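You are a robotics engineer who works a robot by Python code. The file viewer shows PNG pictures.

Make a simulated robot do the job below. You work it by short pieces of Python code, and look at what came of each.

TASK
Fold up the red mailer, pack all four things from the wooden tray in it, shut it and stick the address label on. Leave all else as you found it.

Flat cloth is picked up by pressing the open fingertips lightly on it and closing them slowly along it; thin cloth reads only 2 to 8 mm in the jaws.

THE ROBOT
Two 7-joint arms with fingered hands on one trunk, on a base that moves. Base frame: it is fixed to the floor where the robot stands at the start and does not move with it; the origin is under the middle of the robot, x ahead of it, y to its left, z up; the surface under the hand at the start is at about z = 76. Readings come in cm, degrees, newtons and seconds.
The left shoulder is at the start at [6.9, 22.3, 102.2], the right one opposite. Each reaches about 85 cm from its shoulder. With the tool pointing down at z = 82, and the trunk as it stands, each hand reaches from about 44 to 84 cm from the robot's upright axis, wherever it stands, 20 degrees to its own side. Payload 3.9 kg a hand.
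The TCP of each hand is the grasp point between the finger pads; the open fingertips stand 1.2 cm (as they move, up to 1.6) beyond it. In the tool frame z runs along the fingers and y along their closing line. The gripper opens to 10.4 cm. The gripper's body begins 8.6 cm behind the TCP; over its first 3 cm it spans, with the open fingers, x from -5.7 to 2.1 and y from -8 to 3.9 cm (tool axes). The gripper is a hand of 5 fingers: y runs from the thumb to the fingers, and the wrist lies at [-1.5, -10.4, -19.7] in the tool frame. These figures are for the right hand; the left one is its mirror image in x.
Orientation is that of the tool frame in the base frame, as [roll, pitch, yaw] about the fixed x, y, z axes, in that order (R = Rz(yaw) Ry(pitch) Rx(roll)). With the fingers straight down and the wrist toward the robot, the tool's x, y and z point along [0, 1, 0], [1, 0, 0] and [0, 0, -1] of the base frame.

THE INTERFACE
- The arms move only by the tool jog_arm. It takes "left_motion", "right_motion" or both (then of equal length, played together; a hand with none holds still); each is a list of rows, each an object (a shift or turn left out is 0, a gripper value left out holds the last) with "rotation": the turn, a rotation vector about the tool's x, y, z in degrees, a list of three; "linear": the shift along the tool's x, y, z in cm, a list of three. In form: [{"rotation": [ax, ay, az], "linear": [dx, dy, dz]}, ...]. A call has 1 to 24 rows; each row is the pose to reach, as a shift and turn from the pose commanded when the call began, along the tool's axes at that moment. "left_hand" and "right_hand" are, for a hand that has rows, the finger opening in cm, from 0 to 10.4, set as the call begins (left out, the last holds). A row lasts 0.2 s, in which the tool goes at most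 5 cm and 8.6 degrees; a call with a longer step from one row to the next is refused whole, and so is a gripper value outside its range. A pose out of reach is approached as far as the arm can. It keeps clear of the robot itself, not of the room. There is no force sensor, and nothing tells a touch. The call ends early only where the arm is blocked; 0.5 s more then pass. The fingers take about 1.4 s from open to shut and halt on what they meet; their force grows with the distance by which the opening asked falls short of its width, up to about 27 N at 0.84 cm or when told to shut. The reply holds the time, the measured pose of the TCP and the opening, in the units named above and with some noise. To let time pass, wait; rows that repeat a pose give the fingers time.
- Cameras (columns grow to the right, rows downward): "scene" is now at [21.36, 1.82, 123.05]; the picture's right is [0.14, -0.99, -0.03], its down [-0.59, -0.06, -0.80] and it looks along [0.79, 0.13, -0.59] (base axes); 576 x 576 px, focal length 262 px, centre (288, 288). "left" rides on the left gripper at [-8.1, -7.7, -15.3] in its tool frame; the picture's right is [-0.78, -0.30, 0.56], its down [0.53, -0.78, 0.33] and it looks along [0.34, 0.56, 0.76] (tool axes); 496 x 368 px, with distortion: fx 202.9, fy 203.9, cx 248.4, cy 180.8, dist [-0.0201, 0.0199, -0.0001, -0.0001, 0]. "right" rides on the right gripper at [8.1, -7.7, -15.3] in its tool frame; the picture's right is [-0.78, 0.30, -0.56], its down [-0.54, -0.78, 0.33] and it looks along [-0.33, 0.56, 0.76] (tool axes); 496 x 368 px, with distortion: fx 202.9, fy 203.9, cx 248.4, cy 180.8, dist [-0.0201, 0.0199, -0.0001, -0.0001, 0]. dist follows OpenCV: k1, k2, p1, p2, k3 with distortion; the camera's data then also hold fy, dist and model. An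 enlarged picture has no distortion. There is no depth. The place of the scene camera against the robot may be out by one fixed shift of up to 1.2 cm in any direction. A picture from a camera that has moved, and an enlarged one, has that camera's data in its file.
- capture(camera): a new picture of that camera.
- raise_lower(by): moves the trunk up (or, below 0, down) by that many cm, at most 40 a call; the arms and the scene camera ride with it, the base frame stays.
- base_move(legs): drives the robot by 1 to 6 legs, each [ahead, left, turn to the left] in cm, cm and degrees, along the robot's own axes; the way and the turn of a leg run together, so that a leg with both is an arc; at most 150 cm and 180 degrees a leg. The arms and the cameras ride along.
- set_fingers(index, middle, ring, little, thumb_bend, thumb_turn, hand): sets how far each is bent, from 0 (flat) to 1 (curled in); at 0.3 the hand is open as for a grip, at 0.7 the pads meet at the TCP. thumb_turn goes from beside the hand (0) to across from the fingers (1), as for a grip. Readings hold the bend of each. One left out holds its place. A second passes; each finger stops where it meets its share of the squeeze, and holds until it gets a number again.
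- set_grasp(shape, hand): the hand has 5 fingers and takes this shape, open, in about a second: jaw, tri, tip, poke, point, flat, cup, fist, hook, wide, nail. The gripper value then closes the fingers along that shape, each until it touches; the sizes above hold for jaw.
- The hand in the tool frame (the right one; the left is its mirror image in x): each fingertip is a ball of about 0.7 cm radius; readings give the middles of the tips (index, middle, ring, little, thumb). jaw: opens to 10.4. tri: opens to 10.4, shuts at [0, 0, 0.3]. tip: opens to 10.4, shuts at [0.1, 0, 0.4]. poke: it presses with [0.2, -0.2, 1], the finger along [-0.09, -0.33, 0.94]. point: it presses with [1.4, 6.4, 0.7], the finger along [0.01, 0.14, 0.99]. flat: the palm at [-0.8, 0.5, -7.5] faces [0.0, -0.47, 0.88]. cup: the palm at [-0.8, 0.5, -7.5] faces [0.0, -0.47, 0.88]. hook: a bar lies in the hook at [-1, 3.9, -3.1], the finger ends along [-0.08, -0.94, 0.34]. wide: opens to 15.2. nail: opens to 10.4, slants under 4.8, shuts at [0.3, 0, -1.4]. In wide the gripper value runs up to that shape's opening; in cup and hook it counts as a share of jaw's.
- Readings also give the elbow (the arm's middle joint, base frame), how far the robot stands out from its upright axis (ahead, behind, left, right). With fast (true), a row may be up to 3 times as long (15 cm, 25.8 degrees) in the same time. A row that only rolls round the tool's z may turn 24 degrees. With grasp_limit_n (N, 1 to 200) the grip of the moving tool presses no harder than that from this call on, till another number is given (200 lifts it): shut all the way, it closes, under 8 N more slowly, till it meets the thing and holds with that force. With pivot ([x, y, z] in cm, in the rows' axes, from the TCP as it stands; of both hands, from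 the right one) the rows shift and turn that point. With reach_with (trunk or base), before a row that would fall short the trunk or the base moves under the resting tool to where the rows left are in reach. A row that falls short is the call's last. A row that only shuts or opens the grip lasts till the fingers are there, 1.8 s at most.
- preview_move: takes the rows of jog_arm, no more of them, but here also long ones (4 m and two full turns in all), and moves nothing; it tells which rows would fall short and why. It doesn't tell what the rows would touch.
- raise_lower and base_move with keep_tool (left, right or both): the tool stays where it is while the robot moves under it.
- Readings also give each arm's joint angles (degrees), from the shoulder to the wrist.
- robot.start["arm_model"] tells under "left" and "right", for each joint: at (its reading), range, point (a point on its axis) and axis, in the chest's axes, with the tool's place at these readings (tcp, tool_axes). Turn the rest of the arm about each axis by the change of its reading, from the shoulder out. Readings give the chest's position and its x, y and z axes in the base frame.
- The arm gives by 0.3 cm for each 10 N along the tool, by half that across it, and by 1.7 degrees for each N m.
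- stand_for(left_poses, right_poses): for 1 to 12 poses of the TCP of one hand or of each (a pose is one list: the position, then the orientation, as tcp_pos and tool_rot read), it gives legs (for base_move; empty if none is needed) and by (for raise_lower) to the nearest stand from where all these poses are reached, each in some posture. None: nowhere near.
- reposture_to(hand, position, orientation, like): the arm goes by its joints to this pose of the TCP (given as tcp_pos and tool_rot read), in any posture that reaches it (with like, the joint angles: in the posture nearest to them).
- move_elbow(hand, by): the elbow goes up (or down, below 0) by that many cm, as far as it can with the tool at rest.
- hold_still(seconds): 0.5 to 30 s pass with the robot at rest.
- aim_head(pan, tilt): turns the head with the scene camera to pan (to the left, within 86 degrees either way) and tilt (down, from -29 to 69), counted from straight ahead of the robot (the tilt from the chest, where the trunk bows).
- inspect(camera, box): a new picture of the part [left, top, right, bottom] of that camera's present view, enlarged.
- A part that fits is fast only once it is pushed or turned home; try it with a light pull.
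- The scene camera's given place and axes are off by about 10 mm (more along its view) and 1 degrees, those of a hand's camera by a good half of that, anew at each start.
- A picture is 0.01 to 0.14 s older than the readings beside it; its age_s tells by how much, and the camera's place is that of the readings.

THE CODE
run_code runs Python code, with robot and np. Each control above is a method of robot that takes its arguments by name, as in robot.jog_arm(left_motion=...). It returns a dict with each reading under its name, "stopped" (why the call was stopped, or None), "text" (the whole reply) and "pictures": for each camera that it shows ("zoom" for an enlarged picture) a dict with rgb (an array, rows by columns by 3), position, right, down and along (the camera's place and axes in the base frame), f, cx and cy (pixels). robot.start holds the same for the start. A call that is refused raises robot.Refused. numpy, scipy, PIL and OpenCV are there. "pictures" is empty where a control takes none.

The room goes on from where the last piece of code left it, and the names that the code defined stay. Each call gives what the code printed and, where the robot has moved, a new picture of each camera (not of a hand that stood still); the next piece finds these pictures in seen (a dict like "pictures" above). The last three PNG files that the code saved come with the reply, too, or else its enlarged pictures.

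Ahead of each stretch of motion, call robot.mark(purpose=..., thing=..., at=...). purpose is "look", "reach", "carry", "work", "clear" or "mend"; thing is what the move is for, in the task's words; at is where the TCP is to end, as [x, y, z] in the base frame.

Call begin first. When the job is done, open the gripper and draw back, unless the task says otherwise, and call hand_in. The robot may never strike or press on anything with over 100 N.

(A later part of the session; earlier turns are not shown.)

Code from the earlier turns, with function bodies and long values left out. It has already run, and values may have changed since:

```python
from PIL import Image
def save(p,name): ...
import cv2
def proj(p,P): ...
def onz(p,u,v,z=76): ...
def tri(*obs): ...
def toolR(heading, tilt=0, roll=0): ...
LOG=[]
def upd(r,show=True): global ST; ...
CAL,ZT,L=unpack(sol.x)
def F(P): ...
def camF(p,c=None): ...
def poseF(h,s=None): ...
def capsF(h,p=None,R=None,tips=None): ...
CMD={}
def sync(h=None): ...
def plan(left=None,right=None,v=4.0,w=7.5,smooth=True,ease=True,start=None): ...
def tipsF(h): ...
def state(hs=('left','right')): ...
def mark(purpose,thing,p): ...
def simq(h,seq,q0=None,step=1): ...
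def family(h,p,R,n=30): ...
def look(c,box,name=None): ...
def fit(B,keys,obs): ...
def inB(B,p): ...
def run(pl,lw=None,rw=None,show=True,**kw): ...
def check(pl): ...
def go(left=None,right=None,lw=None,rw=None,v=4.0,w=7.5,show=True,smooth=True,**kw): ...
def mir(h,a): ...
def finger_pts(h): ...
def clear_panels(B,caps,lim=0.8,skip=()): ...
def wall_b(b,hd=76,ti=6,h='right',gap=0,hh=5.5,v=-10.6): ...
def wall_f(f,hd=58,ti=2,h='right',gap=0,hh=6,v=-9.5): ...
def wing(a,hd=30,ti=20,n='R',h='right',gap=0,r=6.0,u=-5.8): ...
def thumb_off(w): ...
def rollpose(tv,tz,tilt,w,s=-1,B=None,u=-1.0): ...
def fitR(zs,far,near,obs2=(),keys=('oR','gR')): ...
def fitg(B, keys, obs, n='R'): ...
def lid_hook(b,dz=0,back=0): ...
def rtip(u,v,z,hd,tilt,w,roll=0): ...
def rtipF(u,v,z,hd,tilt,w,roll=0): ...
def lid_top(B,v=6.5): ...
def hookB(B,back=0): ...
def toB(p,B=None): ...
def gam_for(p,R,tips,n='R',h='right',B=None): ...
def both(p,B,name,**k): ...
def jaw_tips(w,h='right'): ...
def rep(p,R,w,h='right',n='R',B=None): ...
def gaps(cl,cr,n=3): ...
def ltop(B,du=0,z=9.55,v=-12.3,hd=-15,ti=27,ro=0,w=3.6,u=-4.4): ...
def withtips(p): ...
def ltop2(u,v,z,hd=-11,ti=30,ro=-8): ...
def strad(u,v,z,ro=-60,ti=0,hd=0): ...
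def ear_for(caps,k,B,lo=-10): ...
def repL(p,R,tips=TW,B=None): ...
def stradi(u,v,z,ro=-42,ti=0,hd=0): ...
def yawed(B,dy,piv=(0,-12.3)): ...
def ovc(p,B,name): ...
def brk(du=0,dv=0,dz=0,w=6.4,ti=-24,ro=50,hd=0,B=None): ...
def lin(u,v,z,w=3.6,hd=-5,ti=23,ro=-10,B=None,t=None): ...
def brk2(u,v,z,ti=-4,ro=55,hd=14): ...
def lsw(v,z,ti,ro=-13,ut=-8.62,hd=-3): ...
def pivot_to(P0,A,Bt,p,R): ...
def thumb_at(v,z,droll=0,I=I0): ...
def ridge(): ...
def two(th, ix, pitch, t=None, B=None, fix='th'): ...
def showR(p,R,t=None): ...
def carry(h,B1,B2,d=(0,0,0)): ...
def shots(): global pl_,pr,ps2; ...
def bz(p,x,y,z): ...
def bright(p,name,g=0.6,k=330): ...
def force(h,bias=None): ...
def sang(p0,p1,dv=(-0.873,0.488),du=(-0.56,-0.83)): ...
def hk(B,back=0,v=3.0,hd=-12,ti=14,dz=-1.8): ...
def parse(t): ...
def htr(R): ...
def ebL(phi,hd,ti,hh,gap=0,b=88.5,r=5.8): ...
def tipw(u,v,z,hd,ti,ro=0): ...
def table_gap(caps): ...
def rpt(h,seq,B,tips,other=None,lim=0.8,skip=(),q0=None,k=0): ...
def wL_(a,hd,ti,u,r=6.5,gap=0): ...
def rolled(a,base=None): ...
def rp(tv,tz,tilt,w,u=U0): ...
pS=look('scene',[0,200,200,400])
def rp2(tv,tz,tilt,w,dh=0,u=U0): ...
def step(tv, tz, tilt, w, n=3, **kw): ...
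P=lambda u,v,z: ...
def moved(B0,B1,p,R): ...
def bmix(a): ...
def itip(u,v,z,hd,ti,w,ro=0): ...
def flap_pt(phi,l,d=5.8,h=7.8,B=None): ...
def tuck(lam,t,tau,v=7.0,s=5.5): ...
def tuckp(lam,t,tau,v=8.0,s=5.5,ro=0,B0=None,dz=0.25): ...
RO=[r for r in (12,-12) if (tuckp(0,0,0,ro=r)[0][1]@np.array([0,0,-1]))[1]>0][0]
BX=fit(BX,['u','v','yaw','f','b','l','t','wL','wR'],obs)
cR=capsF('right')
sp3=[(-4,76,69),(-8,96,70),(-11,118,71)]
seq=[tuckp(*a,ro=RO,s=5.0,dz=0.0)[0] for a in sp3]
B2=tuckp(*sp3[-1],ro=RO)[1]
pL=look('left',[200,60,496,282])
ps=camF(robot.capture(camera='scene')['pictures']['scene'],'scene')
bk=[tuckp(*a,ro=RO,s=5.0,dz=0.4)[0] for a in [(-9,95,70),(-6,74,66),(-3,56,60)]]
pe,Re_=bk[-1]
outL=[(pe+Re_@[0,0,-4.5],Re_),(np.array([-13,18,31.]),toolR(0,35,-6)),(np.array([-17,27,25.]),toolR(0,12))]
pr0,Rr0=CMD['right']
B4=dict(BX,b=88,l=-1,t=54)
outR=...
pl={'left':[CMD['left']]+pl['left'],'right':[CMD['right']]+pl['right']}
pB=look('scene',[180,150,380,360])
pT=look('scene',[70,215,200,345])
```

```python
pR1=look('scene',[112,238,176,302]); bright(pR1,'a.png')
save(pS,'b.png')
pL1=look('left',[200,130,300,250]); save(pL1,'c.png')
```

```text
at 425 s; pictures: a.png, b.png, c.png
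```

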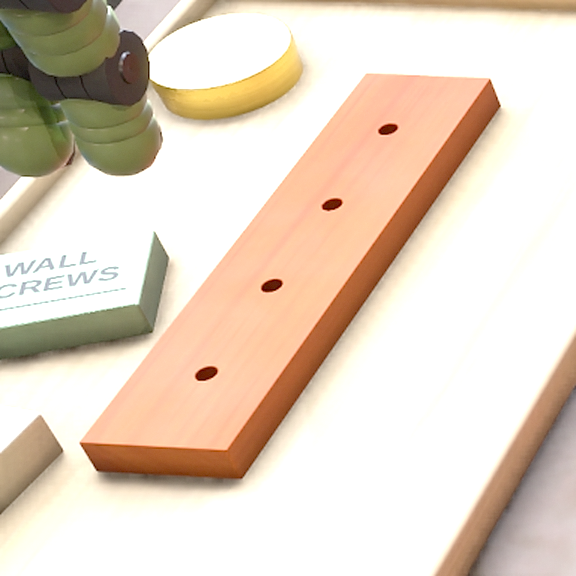

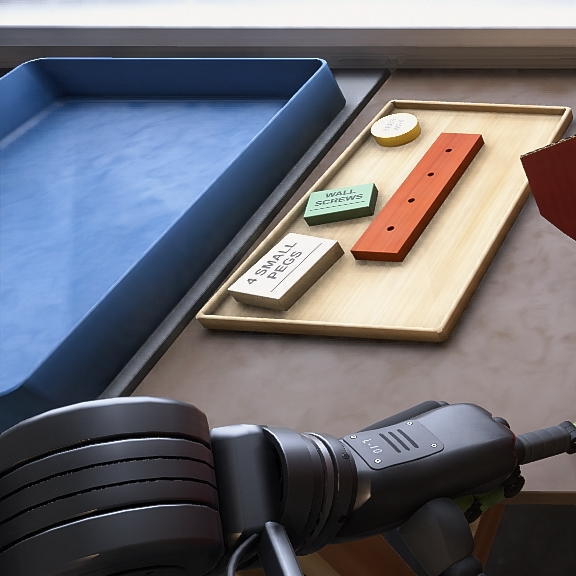

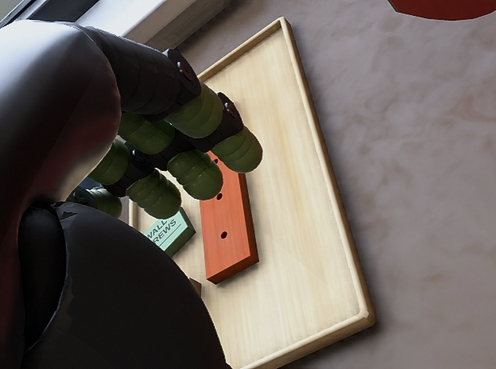

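```python
print(CAL)
for nm,a,b in [('rail NL top',(81,442),(207,278)),('rail NR top',(228,451),(256,255)),('rail NR bot',(242,477),(258,260)),('rail NL bot',(99,471),(216,284)),('hole1',(206,373),(224,235))]:
    X,e=tri((pR1,*a),(pL1,*b)); print(nm,X.round(2),e)
def height(p,top,bot,z0):
    P=onz(p,*bot,z0); zs=np.linspace(z0,z0+4,401); d=[np.linalg.norm(proj(p,[P[0],P[1],z])[0]-top) for z in zs]; return P.round(2),round(zs[np.argmin(d)]-z0,2),round(min(d),1)
z0=0.55
print('rail',height(pR1,(228,451),(242,477),z0),height(pR1,(490,79),(501,104),z0))
print('screws',height(pR1,(137,303),(152,331),z0),height(pR1,(155,232),(169,261),z0))
print('pegs',height(pR1,(41,416),(63,449),z0),height(pS,(277,299),(285,311),z0))
print('rail',[onz(pR1,*q,z0+1.3).round(1) for q in [(81,442),(228,451),(490,79),(366,74)]])
print('screws',[onz(pS,*q,z0+1.5).round(1) for q in [(304,217),(369,205),(375,183),(312,193)]])
print('pegs',[onz(pS,*q,z0+1.6).round(1) for q in [(228,290),(277,299),(337,241),(291,233)]])
print('tin',[onz(pR1,*q,z0+1.4).round(1) for q in [(147,66),(293,35),(235,13),(200,90)]])
print('tray',[onz(pS,*q,1.8).round(1) for q in [(197,316),(443,332),(571,108),(390,100)]])
```

```text
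{'scene': array([-0.26635594, -0.05422462,  0.17238068, -1.03493155, -0.42489461,
        3.1533795 , -0.02982362, -0.8034889 , -0.38220511]), 'left': array([ 0.08971713, -0.34465595,  0.08590335, -0.6940167 ,  0.0846186 ,
        0.0161083 ]), 'right': array([ 0.21449288, -0.09771213, -0.53768668,  0.15487196,  0.5351683 ,
        0.51948931])}
rail NL top [ 3.63 45.31  1.52] [0.05, 0.05]
rail NR top [ 1.55 39.17  3.17] [0.06, 0.06]
rail NR bot [ 3.53 40.8   0.1 ] [0.04, 0.04]
rail NL bot [ 3.7  45.4   0.16] [0.02, 0.02]
hole1 [ 6.62 42.63  1.71] [0.02, 0.02]
rail (array([ 3.03, 40.45,  0.55]), np.float64(1.12), np.float64(0.2)) (array([22.86, 39.02,  0.55]), np.float64(1.14), np.float64(1.3))
screws (array([ 9.96, 46.36,  0.55]), np.float64(1.21), np.float64(0.4)) (array([13.63, 47.4 ,  0.55]), np.float64(1.25), np.float64(1.2))
pegs (array([ 4.28, 46.66,  0.55]), np.float64(1.46), np.float64(1.4)) (array([-3.46, 48.5 ,  0.55]), np.float64(1.56), np.float64(0.9))
rail [array([ 3.2, 45. ,  1.9]), array([ 2.9, 40.3,  1.9]), array([22.6, 38.9,  1.9]), array([22.9, 43.6,  1.9])]
screws [array([ 7.9, 51.8,  2. ]), array([ 9.8, 46.1,  2. ]), array([13.4, 47. ,  2. ]), array([11.7, 52.9,  2. ])]
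pegs [array([-2.4, 53.5,  2.1]), array([-3.4, 48.4,  2.1]), array([ 4.2, 46.7,  2.1]), array([ 5.4, 51.8,  2.1])]
tin [array([23.3, 51.9,  2. ]), array([25.3, 47.2,  2. ]), array([26.8, 50.1,  2. ]), array([21.8, 49.2,  2. ])]
tray [array([-5.2, 54.8,  1.8]), array([-6.9, 32.2,  1.8]), array([28.2, 30. ,  1.8]), array([29.9, 52.6,  1.8])]
at 425 s; pictures: none, as the robot has not moved
```

```python
Y=BX['yaw']
poses={'rail':((13.3,42,1.6),-94),'screws':((10.7,49.5,1.6),17),'pegs':((1,50,1.6),-12.5),'tin':((24.3,49.5,1.6),0),
'p_rail':(inB(BX,[1.1,0,1.5]),Y),'p_screws':(inB(BX,[1.1,1,2.7]),Y),'p_pegs':(inB(BX,[-4.1,-3.7,1.5]),Y-90),'p_tin':(inB(BX,[-4,4.6,1.5]),Y-90)}
for sh in ([22,14,0],[21,10,0]):
    print(sh)
    for k,(p,hd) in poses.items():
        o=family('left',np.array(p)-sh,toolR(hd,0)); b=max(o,key=lambda x:x[2]) if o else None
        print('  ',k,None if b is None else (b[1].round(0),round(b[2]),b[0].round(0)))
```

```text
[22, 14, 0]
   rail (array([ 81.,  35., -86.,  37., 123., -82., -99.]), 33, array([-36.,  37.,  28.]))
   screws (array([ 53.,  59., -56.,  95.,  40., -63.,  54.]), 49, array([-49.,  47.,  23.]))
   pegs (array([ 20.,  72., -27., 108.,  60., -49.,  17.]), 36, array([-59.,  51.,  25.]))
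   tin (array([ 58.,  26., -18.,  49.,  33., -62.,  -5.]), 47, array([-38.,  34.,  18.]))
   p_rail (array([  84.,   -0., -104.,   99.,   40.,  -90.,  109.]), 23, array([-31.,  18.,  28.]))
   p_screws (array([  85.,    2., -103.,  102.,   41.,  -91.,  109.]), 24, array([-31.,  19.,  28.]))
   p_pegs (array([ 67.,  10., -82.,  97.,  65., -58.,  -5.]), 33, array([-34.,  24.,  19.]))
   p_tin (array([ 51.,  21., -64., 108.,  62., -71., -16.]), 36, array([-40.,  30.,  14.]))
[21, 10, 0]
   rail (array([  81.,   24.,  -69.,    7.,  108.,  -93., -114.]), 5, array([-33.,  31.,  28.]))
   screws (array([ 58.,  62., -62.,  89.,  46., -57.,  50.]), 55, array([-49.,  48.,  25.]))
   pegs (array([ 11.,  63.,  -8., 101.,  63., -57.,   1.]), 43, array([-60.,  49.,  20.]))
   tin (array([ 74.,  35., -63.,  35.,  72., -47.,  -4.]), 33, array([-37.,  37.,  25.]))
   p_rail (array([ 70.,   9., -90., 104.,  28., -97.,  95.]), 18, array([-34.,  23.,  21.]))
   p_screws (array([ 74.,  10., -92., 107.,  31., -96.,  97.]), 19, array([-33.,  24.,  23.]))
   p_pegs (array([ 71.,  17., -86., 100.,  70., -54.,  -7.]), 40, array([-34.,  28.,  22.]))
   p_tin (array([ 44.,  22., -52., 109.,  62., -78., -24.]), 35, array([-43.,  31.,  11.]))
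at 425 s; pictures: none, as the robot has not moved
```

```python
mark('reach','wooden rail in the tray',[13,42,10])
r=robot.base_move(legs=[[23,14,0]]); upd(r,False); LOG.append(r['text']); print(r['stopped'],r['robot x, y, heading'],r['stands out'])
r=robot.set_grasp(shape='tri',hand='left'); upd(r,False); LOG.append(r['text'])
sync(); state(['left','right'])
pT2=look('scene',[30,210,210,390]); save(pT2,'a.png')
pB=look('scene',[240,220,480,460]); both(pB,BX,'b.png')
```

```text
None [24.1, 62.1, -6.2] [56.1, 40.4, 58.9, 61.6]
left t 427.9 F [ 6.21 41.13 24.7 ] err [0. 0. 0.] 0.0 deg w 10.2 q [63.3, 63.4, -36.1, 123.3, 54.3, -84.4, 45.3] elbowF [-26.  63.  28.]
   tipsF [[12.07, 40.17, 25.61], [12.1, 41.97, 25.5], [4.38, 43.71, 29.39], [4.14, 44.79, 29.94], [0.41, 41.1, 23.28]] tool [[-0.92, 5.93, 0.32], [0.88, 5.93, 0.42], [2.55, -0.84, -4.98], [3.62, -0.97, -5.58], [-0.07, -5.97, 0.19]]
right t 427.9 F [ -6.89 -23.51  15.05] err [0. 0. 0.] 0.0 deg w 6.1 q [42.1, 105.0, -43.7, 131.5, 85.9, -41.4, 14.6] elbowF [-42. -42.  41.]
   tipsF [[-3.65, -21.55, 14.68], [-3.09, -23.11, 14.58], [-2.31, -24.67, 15.08], [-1.56, -26.1, 16.3], [-10.41, -24.93, 14.71]] tool [[0.62, 3.74, 0.36], [-1.04, 3.67, 0.46], [-2.78, 3.82, -0.03], [-4.39, 3.98, -1.25], [-0.01, -3.8, 0.34]]
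at 428 s; pictures: scene, right, left, a.png, b.png
```

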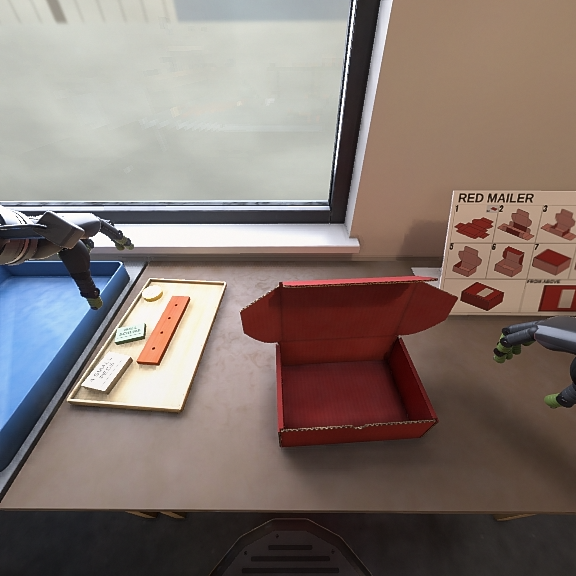

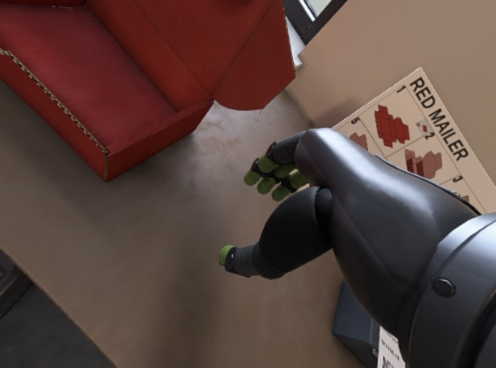

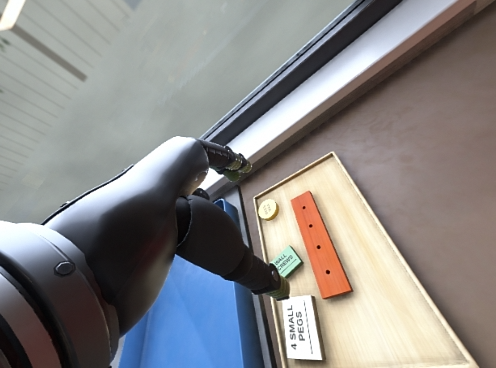

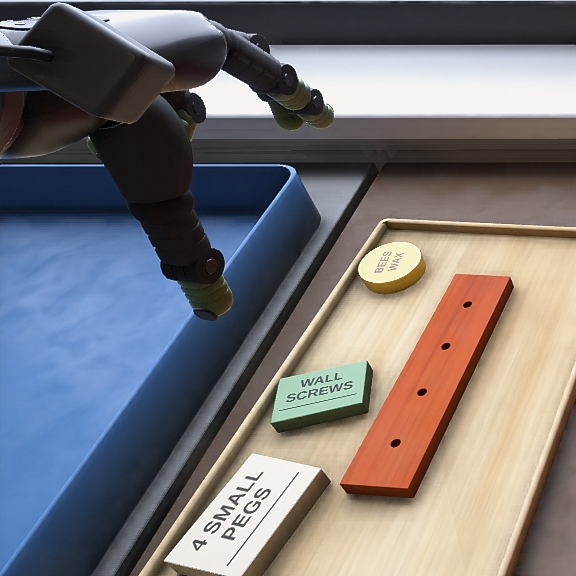

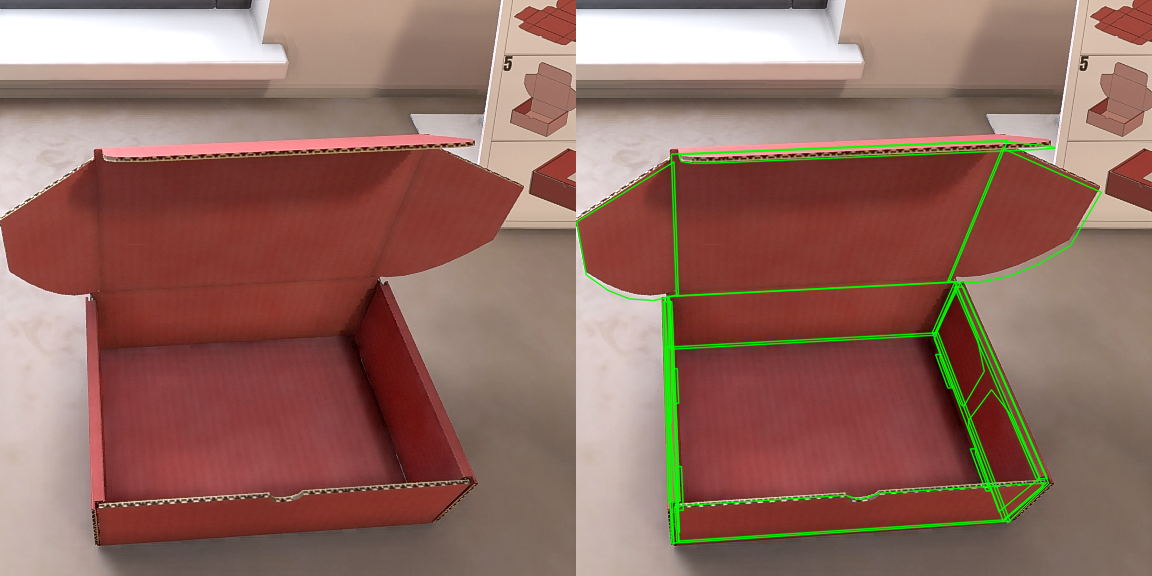

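```python
pT3=look('scene',[70,275,200,405]); save(pT3,'a.png')
pL3=look('left',[230,180,400,368]); save(pL3,'b.png'); print(pL3['rgb'].shape)
```

```text
(369, 496, 3)
at 428 s; pictures: a.png, b.png
```

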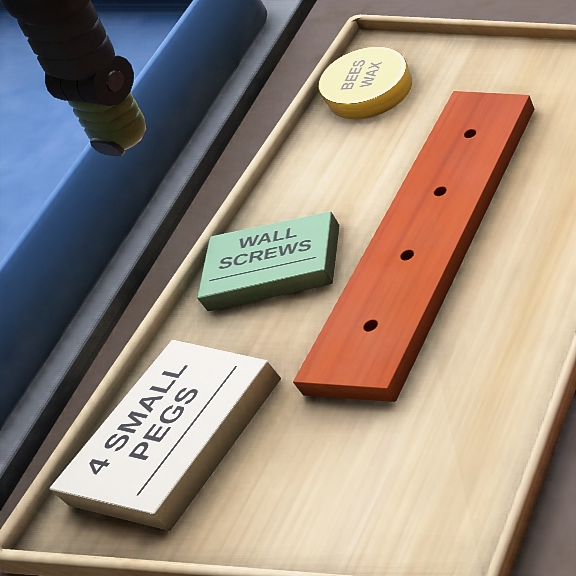

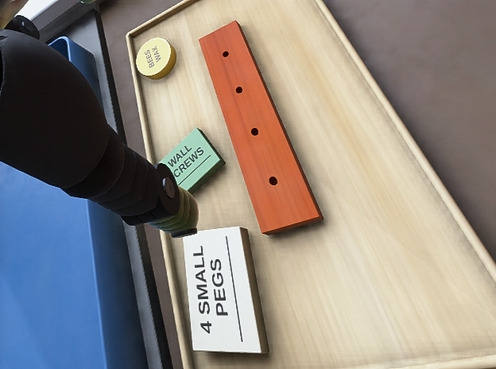

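```python
pts={'rail NL':[(pT3,293,382),(pL3,262,232),(pR1,81,442)],'rail NR':[(pT3,387,388),(pL3,321,216),(pR1,228,451)],'rail FR':[(pT3,529,95),(pL3,235,20),(pR1,490,79)],'rail FL':[(pT3,453,92),(pL3,198,39),(pR1,366,74)],
'h1':[(pT3,370,325),(pL3,273,181),(pR1,206,373)],'h4':[(pT3,470,133),(pL3,225,54),(pR1,388,129)],
'scr FR':[(pT3,331,211),(pL3,197,127),(pR1,155,232)],'scr NR':[(pT3,324,269),(pL3,220,160),(pR1,137,303)],
'peg FR':[(pT3,267,362),(pL3,240,227),(pR1,41,416)],'peg NR':[(pT3,155,514),(pL3,260,352),(pS,277,299)],'peg NL':[(pT3,50,490),(pL3,193,350),(pS,228,290)],
'tin':[(pT3,363,74),(pL3,153,56),(pR1,220,51)]}
IT={}
for k,o in pts.items():
    X,e=tri(*o); IT[k]=X; print(k,X.round(2),e)
print('scr',[onz(pT3,*q,IT['scr NR'][2]).round(1) for q in [(198,298),(324,269),(331,211),(211,236)]])
print('peg',[onz(pT3,*q,IT['peg FR'][2]).round(1) for q in [(50,490),(155,514),(267,362),(171,340)]])
print('tin',[onz(pT3,*q,IT['tin'][2]).round(1) for q in [(319,84),(407,64),(375,47),(350,101)]])
for z0 in (0.3,0.5): print(z0,'rail',height(pT3,(387,388),(396,401),z0),'scr',height(pT3,(324,269),(333,284),z0),'peg',height(pT3,(155,514),(170,530),z0),'tin',height(pT3,(350,101),(357,118),z0))
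print('rim',[onz(pT3,*q,1.5).round(1) for q in [(0,549),(3,535),(352,18),(366,17),(250,563),(150,325),(280,135)]])
```

```text
rail NL [ 3.42 45.18  1.71] [0.05, 0.02, 0.03]
rail NR [ 2.99 40.36  1.83] [0.11, 0.06, 0.08]
rail FR [22.93 39.08  1.68] [0.06, 0.03, 0.04]
rail FL [23.29 43.82  1.64] [0.03, 0.06, 0.04]
h1 [ 6.56 42.59  1.8 ] [0.07, 0.03, 0.04]
h4 [19.78 41.69  1.7 ] [0.06, 0.03, 0.03]
scr FR [13.94 47.53  1.67] [0.1, 0.06, 0.07]
scr NR [ 9.99 46.34  1.79] [0.07, 0.04, 0.03]
peg FR [ 4.27 46.69  2.05] [0.08, 0.03, 0.05]
peg NR [-3.37 48.43  2.1 ] [0.1, 0.04, 0.06]
peg NL [-2.23 53.71  2.03] [0.04, 0.07, 0.05]
tin [24.61 49.8   1.75] [0.08, 0.05, 0.04]
scr [array([ 8.2, 52.1,  1.8]), array([10.1, 46.4,  1.8]), array([14. , 47.5,  1.8]), array([12.2, 53.4,  1.8])]
peg [array([-2.2, 53.7,  2.1]), array([-3.3, 48.4,  2.1]), array([ 4.4, 46.8,  2.1]), array([ 5.6, 52.1,  2.1])]
tin [array([23.8, 52.2,  1.8]), array([25.6, 47.5,  1.8]), array([27.2, 50. ,  1.8]), array([22.4, 49.8,  1.8])]
0.3 rail (array([ 3.26, 40.61,  0.3 ]), np.float64(1.24), np.float64(0.3)) scr (array([10.17, 46.49,  0.3 ]), np.float64(1.32), np.float64(0.6)) peg (array([-3.23, 48.58,  0.3 ]), np.float64(1.5), np.float64(1.6)) tin (array([22.36, 49.87,  0.3 ]), np.float64(1.42), np.float64(1.9))
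0.5 rail (array([ 3.14, 40.51,  0.5 ]), np.float64(1.23), np.float64(0.3)) scr (array([10.03, 46.36,  0.5 ]), np.float64(1.32), np.float64(0.6)) peg (array([-3.32, 48.44,  0.5 ]), np.float64(1.49), np.float64(1.6)) tin (array([22.17, 49.72,  0.5 ]), np.float64(1.42), np.float64(1.9))
rim [array([-4.6, 54.8,  1.5]), array([-4. , 55. ,  1.5]), array([30.2, 52.8,  1.5]), array([30.3, 51.9,  1.5]), array([-5.2, 43.5,  1.5]), array([ 6.8, 54. ,  1.5]), array([19.9, 53. ,  1.5])]
at 428 s; pictures: none, as the robot has not moved
```

```python
ZT=0.48
def tri_tips(w): return np.array([[-0.88,w/2+0.68,0.4],[0.88,w/2+0.68,0.42],[2.55,-0.84,-4.98],[3.62,-0.97,-5.58],[0,-(w/2+0.78),0.3]])
Rr_=toolR(-93.8,0); pr_=np.array([13.55,41.92,0])
wp=[(np.array([10,41.6,16.]),toolR(-55,5)),(pr_+[-0.3,0,8],toolR(-88,0)),(pr_+[0,0,4.0],Rr_)]
pl=plan(left=wp); print([q.round(0) for q,e,el in simq('left',pl['left'])][::3])
go(left=wp,lw=5.9)
pL=look('left',[150,60,400,330]); 
def ov(p,P,name):
    im=np.ascontiguousarray(p['rgb']).copy()
    for q in P:
        uv=proj(p,q)[0]; cv2.drawMarker(im,tuple(int(round(a)) for a in uv),(0,255,255),cv2.MARKER_CROSS,9,1)
    Image.fromarray(im).save(name)
ov(pL,list(IT.values()),'a.png')
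```

```text
[array([ 62.,  64., -36., 121.,  57., -80.,  40.]), array([ 59.,  65., -36., 111.,  73., -69.,  11.]), array([ 59.,  60., -38.,  96.,  88., -71., -21.]), array([ 63.,  51., -41.,  78.,  96., -81., -49.]), array([ 69.,  39., -46.,  56.,  95., -92., -78.]), array([ 69.,  35., -48.,  45.,  94., -93., -90.])]
left t 431.6 F [13.85 41.85  3.97] err [ 0.3  -0.07 -0.03] 0.2 deg w 5.92 q [68.3, 34.3, -45.9, 46.5, 92.1, -93.7, -89.5] elbowF [-14.  52.  23.]
   tipsF [[12.64, 38.31, 3.55], [14.5, 38.19, 3.58], [16.39, 42.35, 9.52], [17.59, 42.34, 10.12], [14.07, 45.67, 3.67]] tool [[-0.96, 3.62, 0.41], [0.9, 3.61, 0.38], [2.48, -0.68, -5.56], [3.68, -0.75, -6.17], [-0.04, -3.82, 0.3]]
at 432 s; pictures: scene, left, a.png
```

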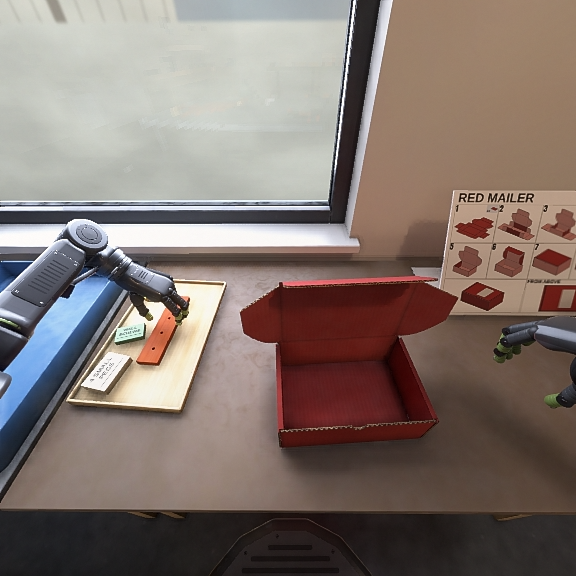

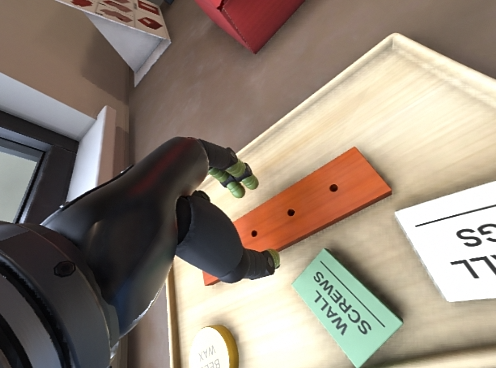

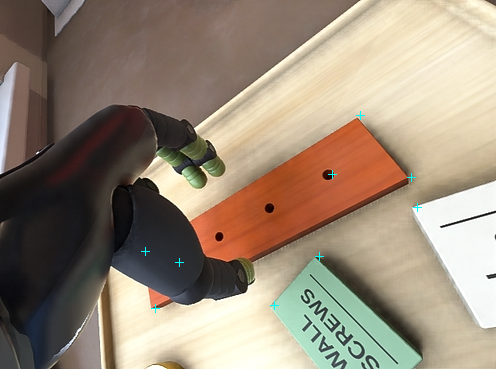

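```python
g=(np.array([13.2,42.05,1.65]),Rr_)
go(left=[g],v=1.3,show=False); print(tipsF('left')[[0,1,4]].round(2))
run({'left':[g]},lw=3.0,grasp_limit_n=15); 
gp=poseF('left')
go(left=[(g[0]+[0,0,3.0],Rr_)],v=1.5)
ov(look('left',[150,60,400,330]),list(IT.values()),'a.png')
```

```text
[[12.12 38.33  1.15]
 [13.97 38.21  1.18]
 [13.54 45.69  1.27]]
left t 433.9 F [13.32 41.87  1.57] err [ 0.12 -0.18 -0.08] 0.2 deg w 4.1 q [66.1, 34.2, -45.7, 45.9, 91.7, -92.0, -91.3] elbowF [-15.  52.  22.]
   tipsF [[12.21, 39.17, 1.15], [14.0, 39.09, 1.2], [15.94, 42.4, 7.63], [17.03, 42.44, 8.32], [13.52, 44.81, 1.26]] tool [[-0.92, 2.77, 0.41], [0.87, 2.73, 0.36], [2.56, -0.71, -6.07], [3.64, -0.83, -6.77], [0.0, -2.94, 0.31]]
left t 434.8 F [13.26 41.87  4.61] err [ 0.06 -0.18 -0.04] 0.2 deg w 4.11 q [68.7, 36.3, -47.6, 49.4, 94.3, -93.4, -87.8] elbowF [-15.  53.  24.]
   tipsF [[12.16, 39.16, 4.19], [13.95, 39.09, 4.24], [15.83, 42.15, 11.09], [17.07, 42.2, 11.5], [13.46, 44.8, 4.3]] tool [[-0.92, 2.77, 0.41], [0.87, 2.73, 0.36], [2.52, -0.46, -6.49], [3.75, -0.6, -6.91], [0.0, -2.94, 0.31]]
at 435 s; pictures: scene, left, a.png
```

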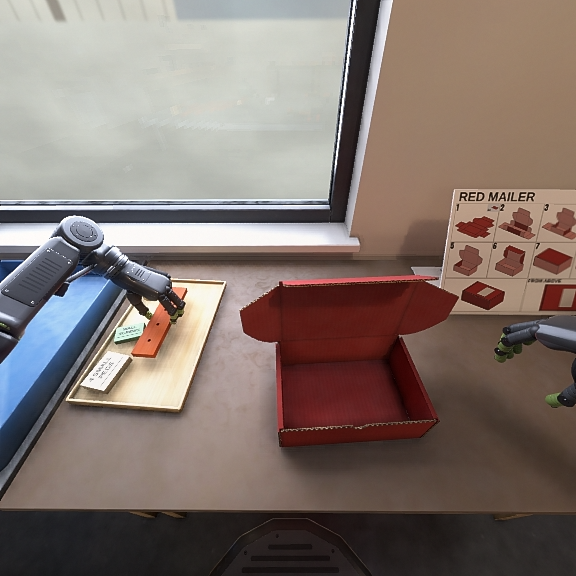

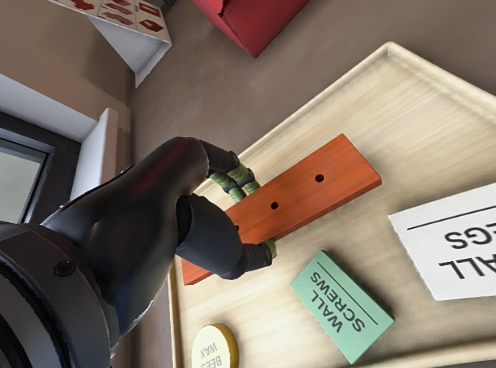

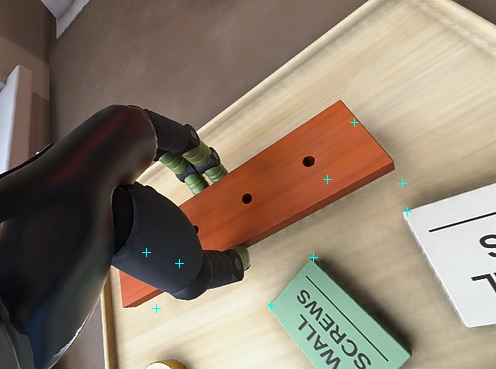

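```python
obs=[(pB,'oL',(-8,12.65,0.15),(97,545)),(pB,'oL',(-8,20.65,0.15),(95,506)),(pB,'f',(-16.05,12.25,0.15),(101,506)),(pB,'f',(-16.05,-12.25,0.15),(468,482)),(pB,'oR',(-8,-12.65,0.15),(436,520)),(pB,'b',(15.95,12.25),(90,293)),(pB,'b',(15.95,-12.25),(381,278)),(pB,'base',(7.8,-11.75),(356,336)),(pB,'base',(7.8,11.75),(100,349)),
(pB,'l',(31.3,11.5),(95,151)),(pB,'wL',(22.6,18.6),(11,272)),(pB,'wR',(28.1,-18.6),(523,186)),(pB,'wR',(22.6,-18.6),(495,240)),(pB,'t',(38.9,0),(290,152))]
BX=fit(BX,['u','v','yaw','f','b','l','t','wL','wR'],obs); Y=BX['yaw']
def held(p,R,hx,hy,z=0.5,r=0.65): return [(p+R@[-hx,s*hy,z],p+R@[hx,s*hy,z],r) for s in (-1,1)]+[(p+R@[s*hx,-hy,z],p+R@[s*hx,hy,z],r) for s in (-1,1)]
def rpt2(seq,w,hd=None,lim=1.0,step=1):
    cR=capsF('right')
    for (p,R),(q,e,el) in list(zip(seq,simq('left',seq)))[::step]:
        c=capsF('left',p,R,tri_tips(w)); 
        print(p.round(1),q.round(0),round(e,2),clear_panels(BX,c,lim,skip=('base',)),clear_panels(BX,held(p,R,*hd),lim,skip=('base',)) if hd else '',gaps(c,cR,1)[0][0])
RB=toolR(Y,0); pp=inB(BX,[1.2,0.1,0])
wp=[(np.array([11.5,40.5,9.]),toolR(-87,0)),(np.array([-1,35,12.5]),toolR(-55,0)),(np.array([-7,22,12.8]),toolR(-22,0)),(np.array([-5.5,7,12.5]),toolR(0,0)),(pp+[-0.4,0.3,10.5],RB),(pp+[0,0,7],RB),(pp+[0,0,3.0],RB)]
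pl=plan(left=wp); rpt2(pl['left'],4.2,(9.6,1.9))
print(clear_panels(BX,capsF('left',pp+[0,0,1.35],RB,tri_tips(5.6)),2,skip=('base',)))
```

```text
fit {'u': -3.61, 'v': 1.65, 'yaw': 3.67, 'f': 90.24, 'b': 85.84, 'l': -0.09, 't': 56.56, 'wL': 24.3, 'wR': 18.47} res [0.05 0.12 0.09 0.18 0.17 0.12 0.06 0.26 0.06 0.18 0.06 0.09 0.21 0.59]
[12.7 41.5  6.7] [ 68.  39. -47.  56.  95. -93. -81.] 0.0 {} {} 58.2
[11.1 40.3  9.3] [ 66.  43. -45.  68.  96. -90. -69.] 0.01 {} {} 56.4
[ 8.8 39.2 10.5] [ 62.  48. -43.  81.  96. -85. -56.] 0.0 {} {} 54.8
[ 5.7 38.2 11.4] [ 57.  54. -41.  93.  95. -79. -44.] 0.0 {} {} 53.3
[ 2.6 37.1 12. ] [ 54.  60. -40. 105.  92. -74. -31.] 0.0 {} {} 51.9
[-0.1 35.7 12.4] [ 51.  64. -40. 115.  88. -70. -18.] 0.0 {} {} 50.6
[-1.9 34.1 12.6] [ 50.  66. -40. 123.  81. -67.  -4.] 0.01 {} {} 48.3
[-3.6 31.8 12.7] [ 50.  65. -42. 130.  72. -69.  11.] 0.01 {} {} 44.5
[-5.2 29.1 12.7] [ 51.  60. -44. 136.  63. -75.  27.] 0.01 {} {} 40.3
[-6.3 26.1 12.8] [ 53.  53. -48. 140.  54. -84.  41.] 0.01 {} {} 35.9
[-7.  23.  12.8] [ 56.  44. -52. 142.  46. -95.  52.] 0.01 {} {} 31.4
[-6.9 19.6 12.8] [  58.   34.  -57.  140.   39. -104.   61.] 0.0 {} {} 26.8
[-6.7 15.9 12.8] [  60.   24.  -62.  136.   34. -111.   68.] 0.0 {} {} 22.3
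[-6.3 12.3 12.7] [  68.   18.  -70.  131.   35. -113.   80.] 0.0 {} {} 17.9
[-5.8  8.7 12.6] [  75.   12.  -78.  124.   38. -113.   91.] 0.0 {} {} 13.7
[-4.9  5.3 12.2] [  77.    5.  -80.  116.   38. -113.   95.] 0.0 {} {} 10.2
[-3.1  2.4 11. ] [  77.    1.  -81.  108.   36. -110.   95.] 0.0 {} {} 8.4
[-2.4  1.8  7.5] [  74.    0.  -85.  104.   33. -106.   96.] 0.0 {} {} 9.6
[-2.4  1.8  4.6] [  72.    1.  -88.  103.   30. -103.   97.] 0.0 {} {} 10.9
[-2.4  1.8  3. ] [  71.    1.  -89.  102.   29. -102.   97.] 0.0 {} {} 11.1
{'b': (1.0, 8)}
at 435 s; pictures: none, as the robot has not moved
```

```python
pp=inB(BX,[1.5,0.1,0])
wp=[(np.array([11.0,40.3,9.]),toolR(-87,0)),(np.array([-1,33.5,12.3]),toolR(-63,0)),(np.array([-6.3,22,12.3]),toolR(-42,2)),(np.array([-6,11,12.2]),toolR(-19,5)),(np.array([-4,4,11.6]),toolR(-1,4)),(pp+[-0.2,0.1,9.3],toolR(Y,1)),(pp+[0,0,6],RB),(pp+[0,0,2.4],RB)]
pl=plan(left=wp); rpt2(pl['left'],4.2,(9.6,1.9),step=2)
mark('carry','wooden rail',pp+[0,0,1.35])
go(left=wp)
pB=look('scene',[260,300,460,460]); both(pB,BX,'a.png')
```

```text
[12.5 41.4  6.6] [ 68.  39. -46.  56.  95. -93. -81.] 0.0 {} {} 58.1
[ 7.6 38.5 10.6] [ 61.  50. -43.  84.  96. -84. -55.] 0.0 {} {} 53.9
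[ 1.2 35.3 12.1] [ 53.  59. -40. 108.  93. -75. -31.] 0.0 {} {} 50.0
[-3.6 30.  12.3] [ 51.  61. -43. 127.  78. -69.  -1.] 0.01 {} {} 44.8
[-6.2 23.2 12.3] [ 53.  51. -49. 137.  57. -78.  28.] 0.01 {} {} 36.2
[-6.2 16.5 12.3] [ 56.  33. -58. 138.  38. -94.  50.] 0.0 {} {} 26.8
[-5.9 10.2 12.2] [  59.   16.  -66.  131.   24. -109.   65.] 0.0 {} {} 17.9
[-4.4  4.8 11.8] [  71.    5.  -78.  118.   28. -113.   87.] 0.01 {} {} 10.4
[-2.1  1.9  7. ] [  68.   -0.  -80.  104.   26. -109.   90.] 0.0 {} {} 10.1
[-2.1  1.8  2.4] [  64.    1.  -84.  101.   22. -104.   91.] 0.0 {} {} 11.2
left t 439.9 F [-2.21  1.71  2.36] err [-0.09 -0.14 -0.04] 0.1 deg w 4.12 q [65.3, 1.0, -85.4, 100.9, 23.3, -102.7, 92.5] elbowF [-11.  33.  18.]
   tipsF [[0.61, 0.96, 1.95], [0.46, 2.74, 1.99], [-2.83, 4.2, 8.84], [-3.05, 5.42, 9.26], [-5.15, 1.52, 2.05]] tool [[-0.92, 2.77, 0.41], [0.87, 2.73, 0.36], [2.52, -0.46, -6.49], [3.75, -0.6, -6.91], [0.0, -2.94, 0.31]]
at 440 s; pictures: scene, left, a.png
```

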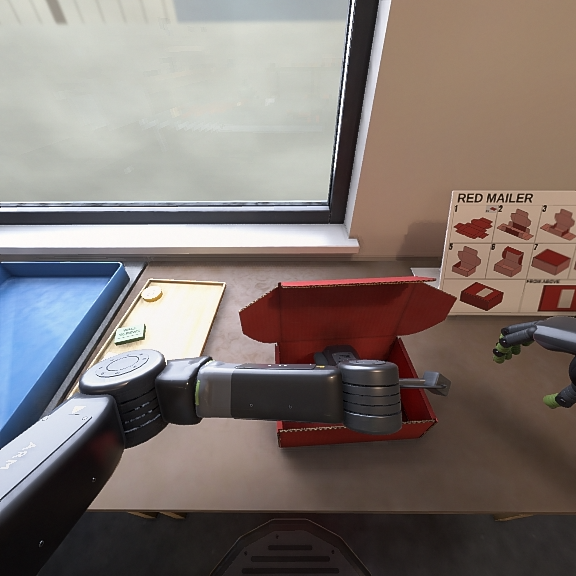

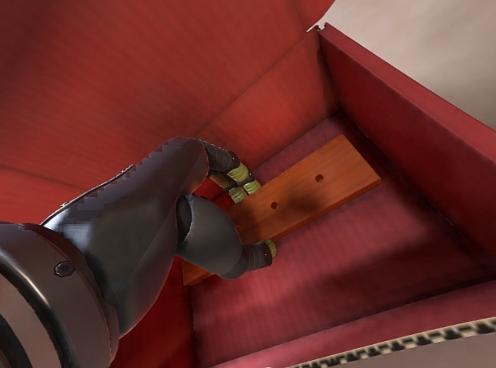

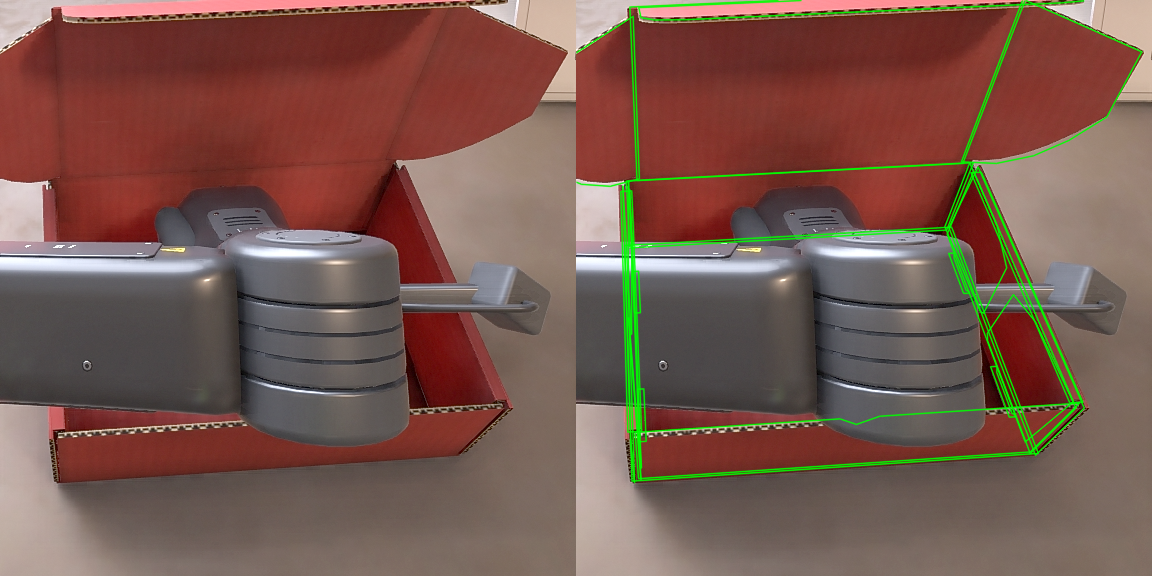

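```python
go(left=[(pp+[0.1,0.1,1.3],RB)],v=1.0,show=False)
pd=CMD['left'][0]
Rs=toolR(16.5,0); ps_=np.array([11.1,49.85,0])
wp=[(pd+[0,0,3],RB),(pd+[-0.8,0.4,8.6],toolR(Y-3,1)),(np.array([-5,12,11.5]),toolR(-6,2)),(np.array([-4.5,26,11.5]),toolR(-4,0)),(np.array([4,41,10]),toolR(8,0)),(ps_+[-0.4,-0.4,6.5],Rs),(ps_+[0,0,3.6],Rs)]
pl=plan(left=wp); rpt2(pl['left'],5.4,step=2)
mark('reach','box of wall screws',ps_+[0,0,1.6])
run({'left':[CMD['left']]},lw=5.3,show=False)
run(pl)
ov(look('left',[130,100,400,368]),[IT['scr FR'],IT['scr NR'],IT['peg FR'],IT['tin']],'a.png'); pB=look('scene',[260,300,460,460]); both(pB,BX,'b.png')
```

```text
[-2.   1.9  3.5] [  67.    1.  -85.  102.   25. -103.   93.] 0.0 {'b': (0.8, 8)}  11.0
[-3.1  2.9 10.3] [  72.    2.  -80.  110.   31. -110.   89.] 0.0 {}  9.2
[-4.8  9.8 11.4] [  72.   15.  -78.  125.   33. -110.   86.] 0.0 {}  15.4
[-4.9 17.1 11.5] [  70.   30.  -74.  134.   36. -105.   82.] 0.0 {}  22.5
[-4.6 24.4 11.5] [ 69.  46. -70. 139.  40. -97.  77.] 0.0 {}  29.6
[-2.8 31.4 11.3] [ 67.  59. -67. 137.  43. -88.  72.] 0.0 {}  36.2
[ 1.3 37.3 10.6] [ 66.  65. -65. 128.  45. -79.  66.] 0.0 {}  42.4
[ 5.6 43.2  9.6] [ 65.  67. -65. 117.  47. -73.  61.] 0.0 {}  48.8
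[ 9.9 48.6  7.6] [ 65.  66. -65. 103.  48. -67.  56.] 0.0 {}  55.3
[11.1 49.8  3.6] [ 62.  63. -66.  98.  44. -62.  57.] 0.0 {}  56.7
left t 447.1 F [11.1  49.78  3.43] err [-0.   -0.07 -0.17] 0.2 deg w 5.23 q [74.6, 64.7, -83.8, 98.1, 46.3, -57.8, 62.9] elbowF [-25.  63.  29.]
   tipsF [[14.55, 49.83, 2.97], [14.09, 51.53, 2.99], [9.65, 51.98, 9.03], [9.34, 53.02, 9.67], [7.67, 48.82, 3.11]] tool [[-0.94, 3.32, 0.45], [0.82, 3.37, 0.43], [2.51, -0.77, -5.61], [3.6, -0.77, -6.25], [0.06, -3.56, 0.32]]
at 447 s; pictures: scene, left, a.png, b.png
```

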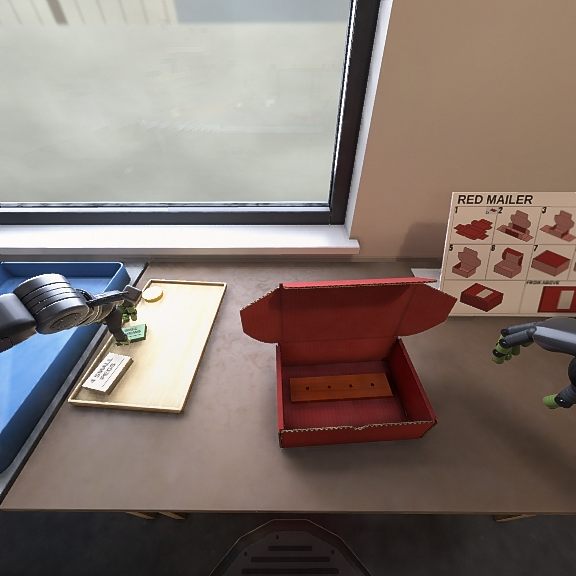

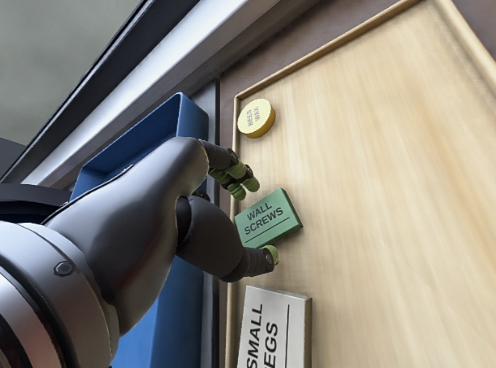

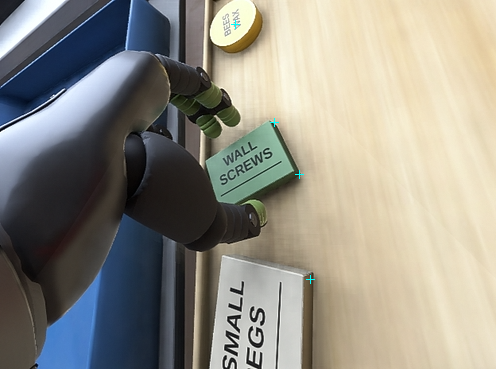

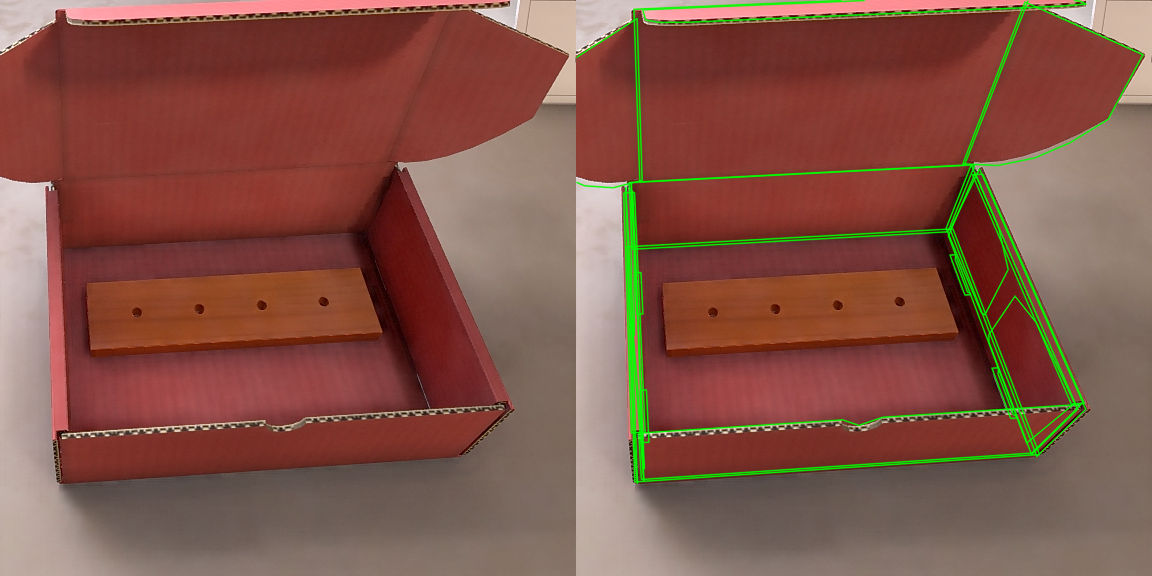

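```python
g=(ps_+[0.05,0.05,1.75],Rs)
go(left=[g],v=1.3,show=False)
run({'left':[g]},lw=2.2,grasp_limit_n=12); zg=poseF('left')[0][2]
pp=inB(BX,[1.5,0.1,0])
wp=[(g[0]+[0,0,3],Rs),(np.array([6,44,9.5]),toolR(10,0)),(np.array([-4.3,28,11.5]),toolR(-4,0)),(np.array([-5,13,11.8]),toolR(-6,3)),(pp+[-0.9,0.5,10.3],toolR(Y-3,2)),(pp+[0,0,7],RB),(pp+[0,0,4.0],RB)]
pl=plan(left=wp); rpt2(pl['left'],3.6,(2.6,1.6),step=3)
mark('carry','box of wall screws',pp+[0,0,2.6])
go(left=wp)
save(look('left',[130,100,400,300]),'a.png')
```

```text
left t 450.0 F [11.2  49.79  1.79] err [ 0.05 -0.11  0.04] 0.1 deg w 3.68 q [72.6, 64.0, -84.1, 96.7, 44.4, -55.8, 64.0] elbowF [-25.  63.  29.]
   tipsF [[13.87, 49.64, 1.39], [13.47, 51.34, 1.38], [9.74, 52.04, 7.88], [9.52, 53.01, 8.45], [8.61, 49.07, 1.54]] tool [[-0.91, 2.52, 0.4], [0.84, 2.62, 0.4], [2.56, -0.76, -6.1], [3.55, -0.69, -6.67], [0.05, -2.69, 0.25]]
[11.2 49.9  3.9] [ 75.  65. -83.  98.  47. -58.  62.] 0.0 {} {} 56.7
[ 5.7 43.7  9.6] [ 79.  69. -82. 116.  49. -68.  64.] 0.0 {} {} 49.3
[-1.1 35.3 11. ] [ 79.  66. -82. 133.  46. -77.  73.] 0.0 {} {} 40.1
[-4.5 25.3 11.6] [ 80.  49. -83. 139.  43. -90.  83.] 0.0 {} {} 30.4
[-5.  14.4 11.8] [  81.   25.  -86.  132.   39. -101.   92.] 0.0 {} {} 19.9
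[-3.6  3.7 10.9] [  81.    4.  -87.  112.   38. -106.   98.] 0.0 {} {} 9.5
[-2.1  1.8  4. ] [  75.    1.  -92.  101.   33. -100.  100.] 0.0 {} {} 10.8
left t 454.5 F [-1.78  1.56  4.08] err [ 0.34 -0.28  0.08] 0.2 deg w 3.6 q [79.8, 0.4, -95.6, 101.4, 37.7, -97.2, 103.9] elbowF [-8. 32. 26.]
   tipsF [[0.79, 0.81, 3.67], [0.64, 2.6, 3.64], [-2.42, 4.16, 10.65], [-2.5, 5.17, 11.17], [-4.47, 1.45, 3.83]] tool [[-0.91, 2.52, 0.4], [0.88, 2.48, 0.43], [2.64, -0.49, -6.57], [3.66, -0.5, -7.09], [0.05, -2.69, 0.25]]
at 454 s; pictures: scene, left, a.png
```

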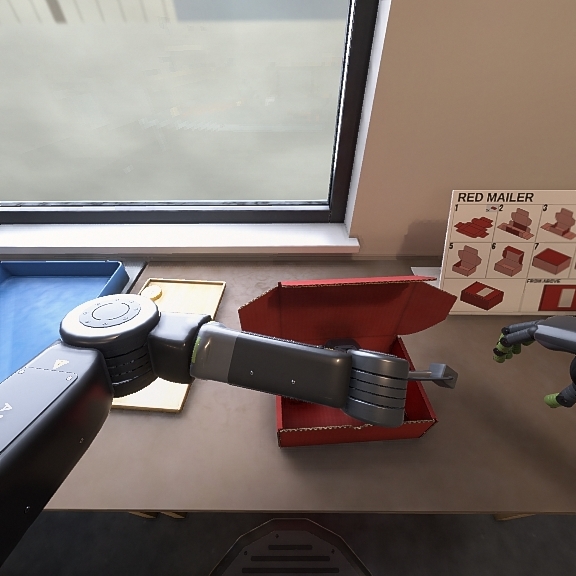

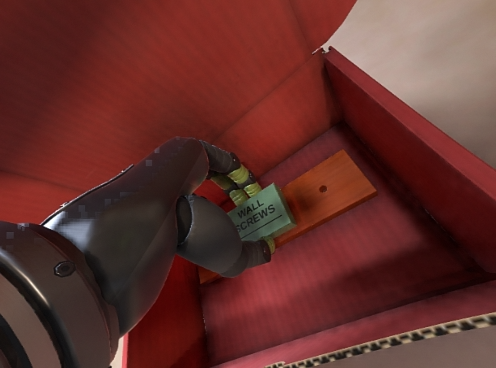

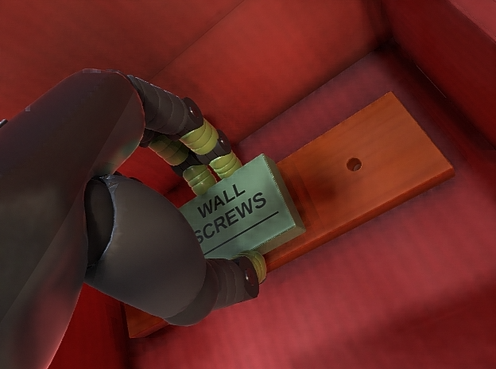

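```python
go(left=[(pp+[-0.25,0.15,2.68],RB)],v=1.0,show=False); print(poseF('left')[0])
pd=CMD['left'][0]
Rp=toolR(-12.3,0); pg=np.array([1.1,50.25,0]); yh=Rp[:,1]; xh=Rp[:,0]
wp1=[(pd+[0,0,2.5],RB),(pd+[-0.8,0.4,7.2],toolR(Y-3,1)),(np.array([-4.6,8,11.3]),toolR(-4,2))]
wp2=[(np.array([-5,22,11.5]),toolR(-10,0)),(np.array([-2.5,40,10]),toolR(-12,0)),(pg+0.4*yh+0.4*xh+[0,-0.5,6.5],Rp),(pg+0.4*yh+0.4*xh+[0,0,4.0],Rp)]
pl=plan(left=wp1+wp2); rpt2(pl['left'],6,step=2)
mark('reach','box of pegs',pg+[0,0,1.8])
run({'left':[CMD['left']]},lw=4.9,show=False)
k=4
run({'left':pl['left'][:k]},show=False); run({'left':pl['left'][k:]},lw=8.9)
pL=look('left',[190,200,370,335]); ov(pL,[IT['peg NR'],IT['peg NL'],IT['peg FR']],'a.png'); pB=look('scene',[260,300,460,460]); both(pB,BX,'b.png'); pS4=look('scene',[56,366,116,426]); bright(pS4,'c.png')
```

```text
[-2.1840106   1.81949973  2.79598534]
[-2.4  2.   4.9] [ 80.   1. -95. 103.  38. -98. 104.] 0.0 {}  11.0
[-4.   4.5 10.8] [  86.    7.  -90.  115.   43. -102.  101.] 0.0 {}  10.3
[-4.8 12.  11.4] [ 86.  22. -90. 128.  43. -98.  96.] 0.0 {}  17.7
[-5.  19.5 11.5] [ 87.  39. -90. 136.  44. -90.  88.] 0.0 {'wL': (0.1, 8)}  25.5
[-4.7 27.1 11.4] [ 87.  57. -89. 139.  46. -78.  76.] 0.0 {}  33.3
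[-3.6 34.5 10.7] [ 86.  72. -90. 137.  50. -65.  61.] 0.0 {}  41.0
[-2.  41.8  9.7] [ 86.  82. -91. 129.  57. -53.  45.] 0.0 {}  48.6
[ 1.  48.5  7.8] [ 85.  84. -92. 116.  66. -44.  28.] 0.0 {}  55.7
[ 1.6 50.6  4. ] [ 81.  83. -95. 110.  66. -37.  26.] 0.0 {}  58.4
left t 462.6 F [ 1.54 50.45  4.14] err [-0.04 -0.11  0.14] 0.2 deg w 9.15 q [80.0, 83.3, -94.1, 111.5, 64.6, -38.1, 26.7] elbowF [-34.  66.  33.]
   tipsF [[6.44, 48.44, 3.6], [6.77, 50.22, 3.75], [1.43, 52.99, 9.78], [1.43, 54.17, 10.33], [-3.64, 51.6, 3.86]] tool [[-0.91, 5.22, 0.53], [0.9, 5.16, 0.38], [2.45, -0.66, -5.65], [3.6, -0.92, -6.2], [0.01, -5.3, 0.29]]
at 463 s; pictures: scene, left, a.png, b.png, c.png
```

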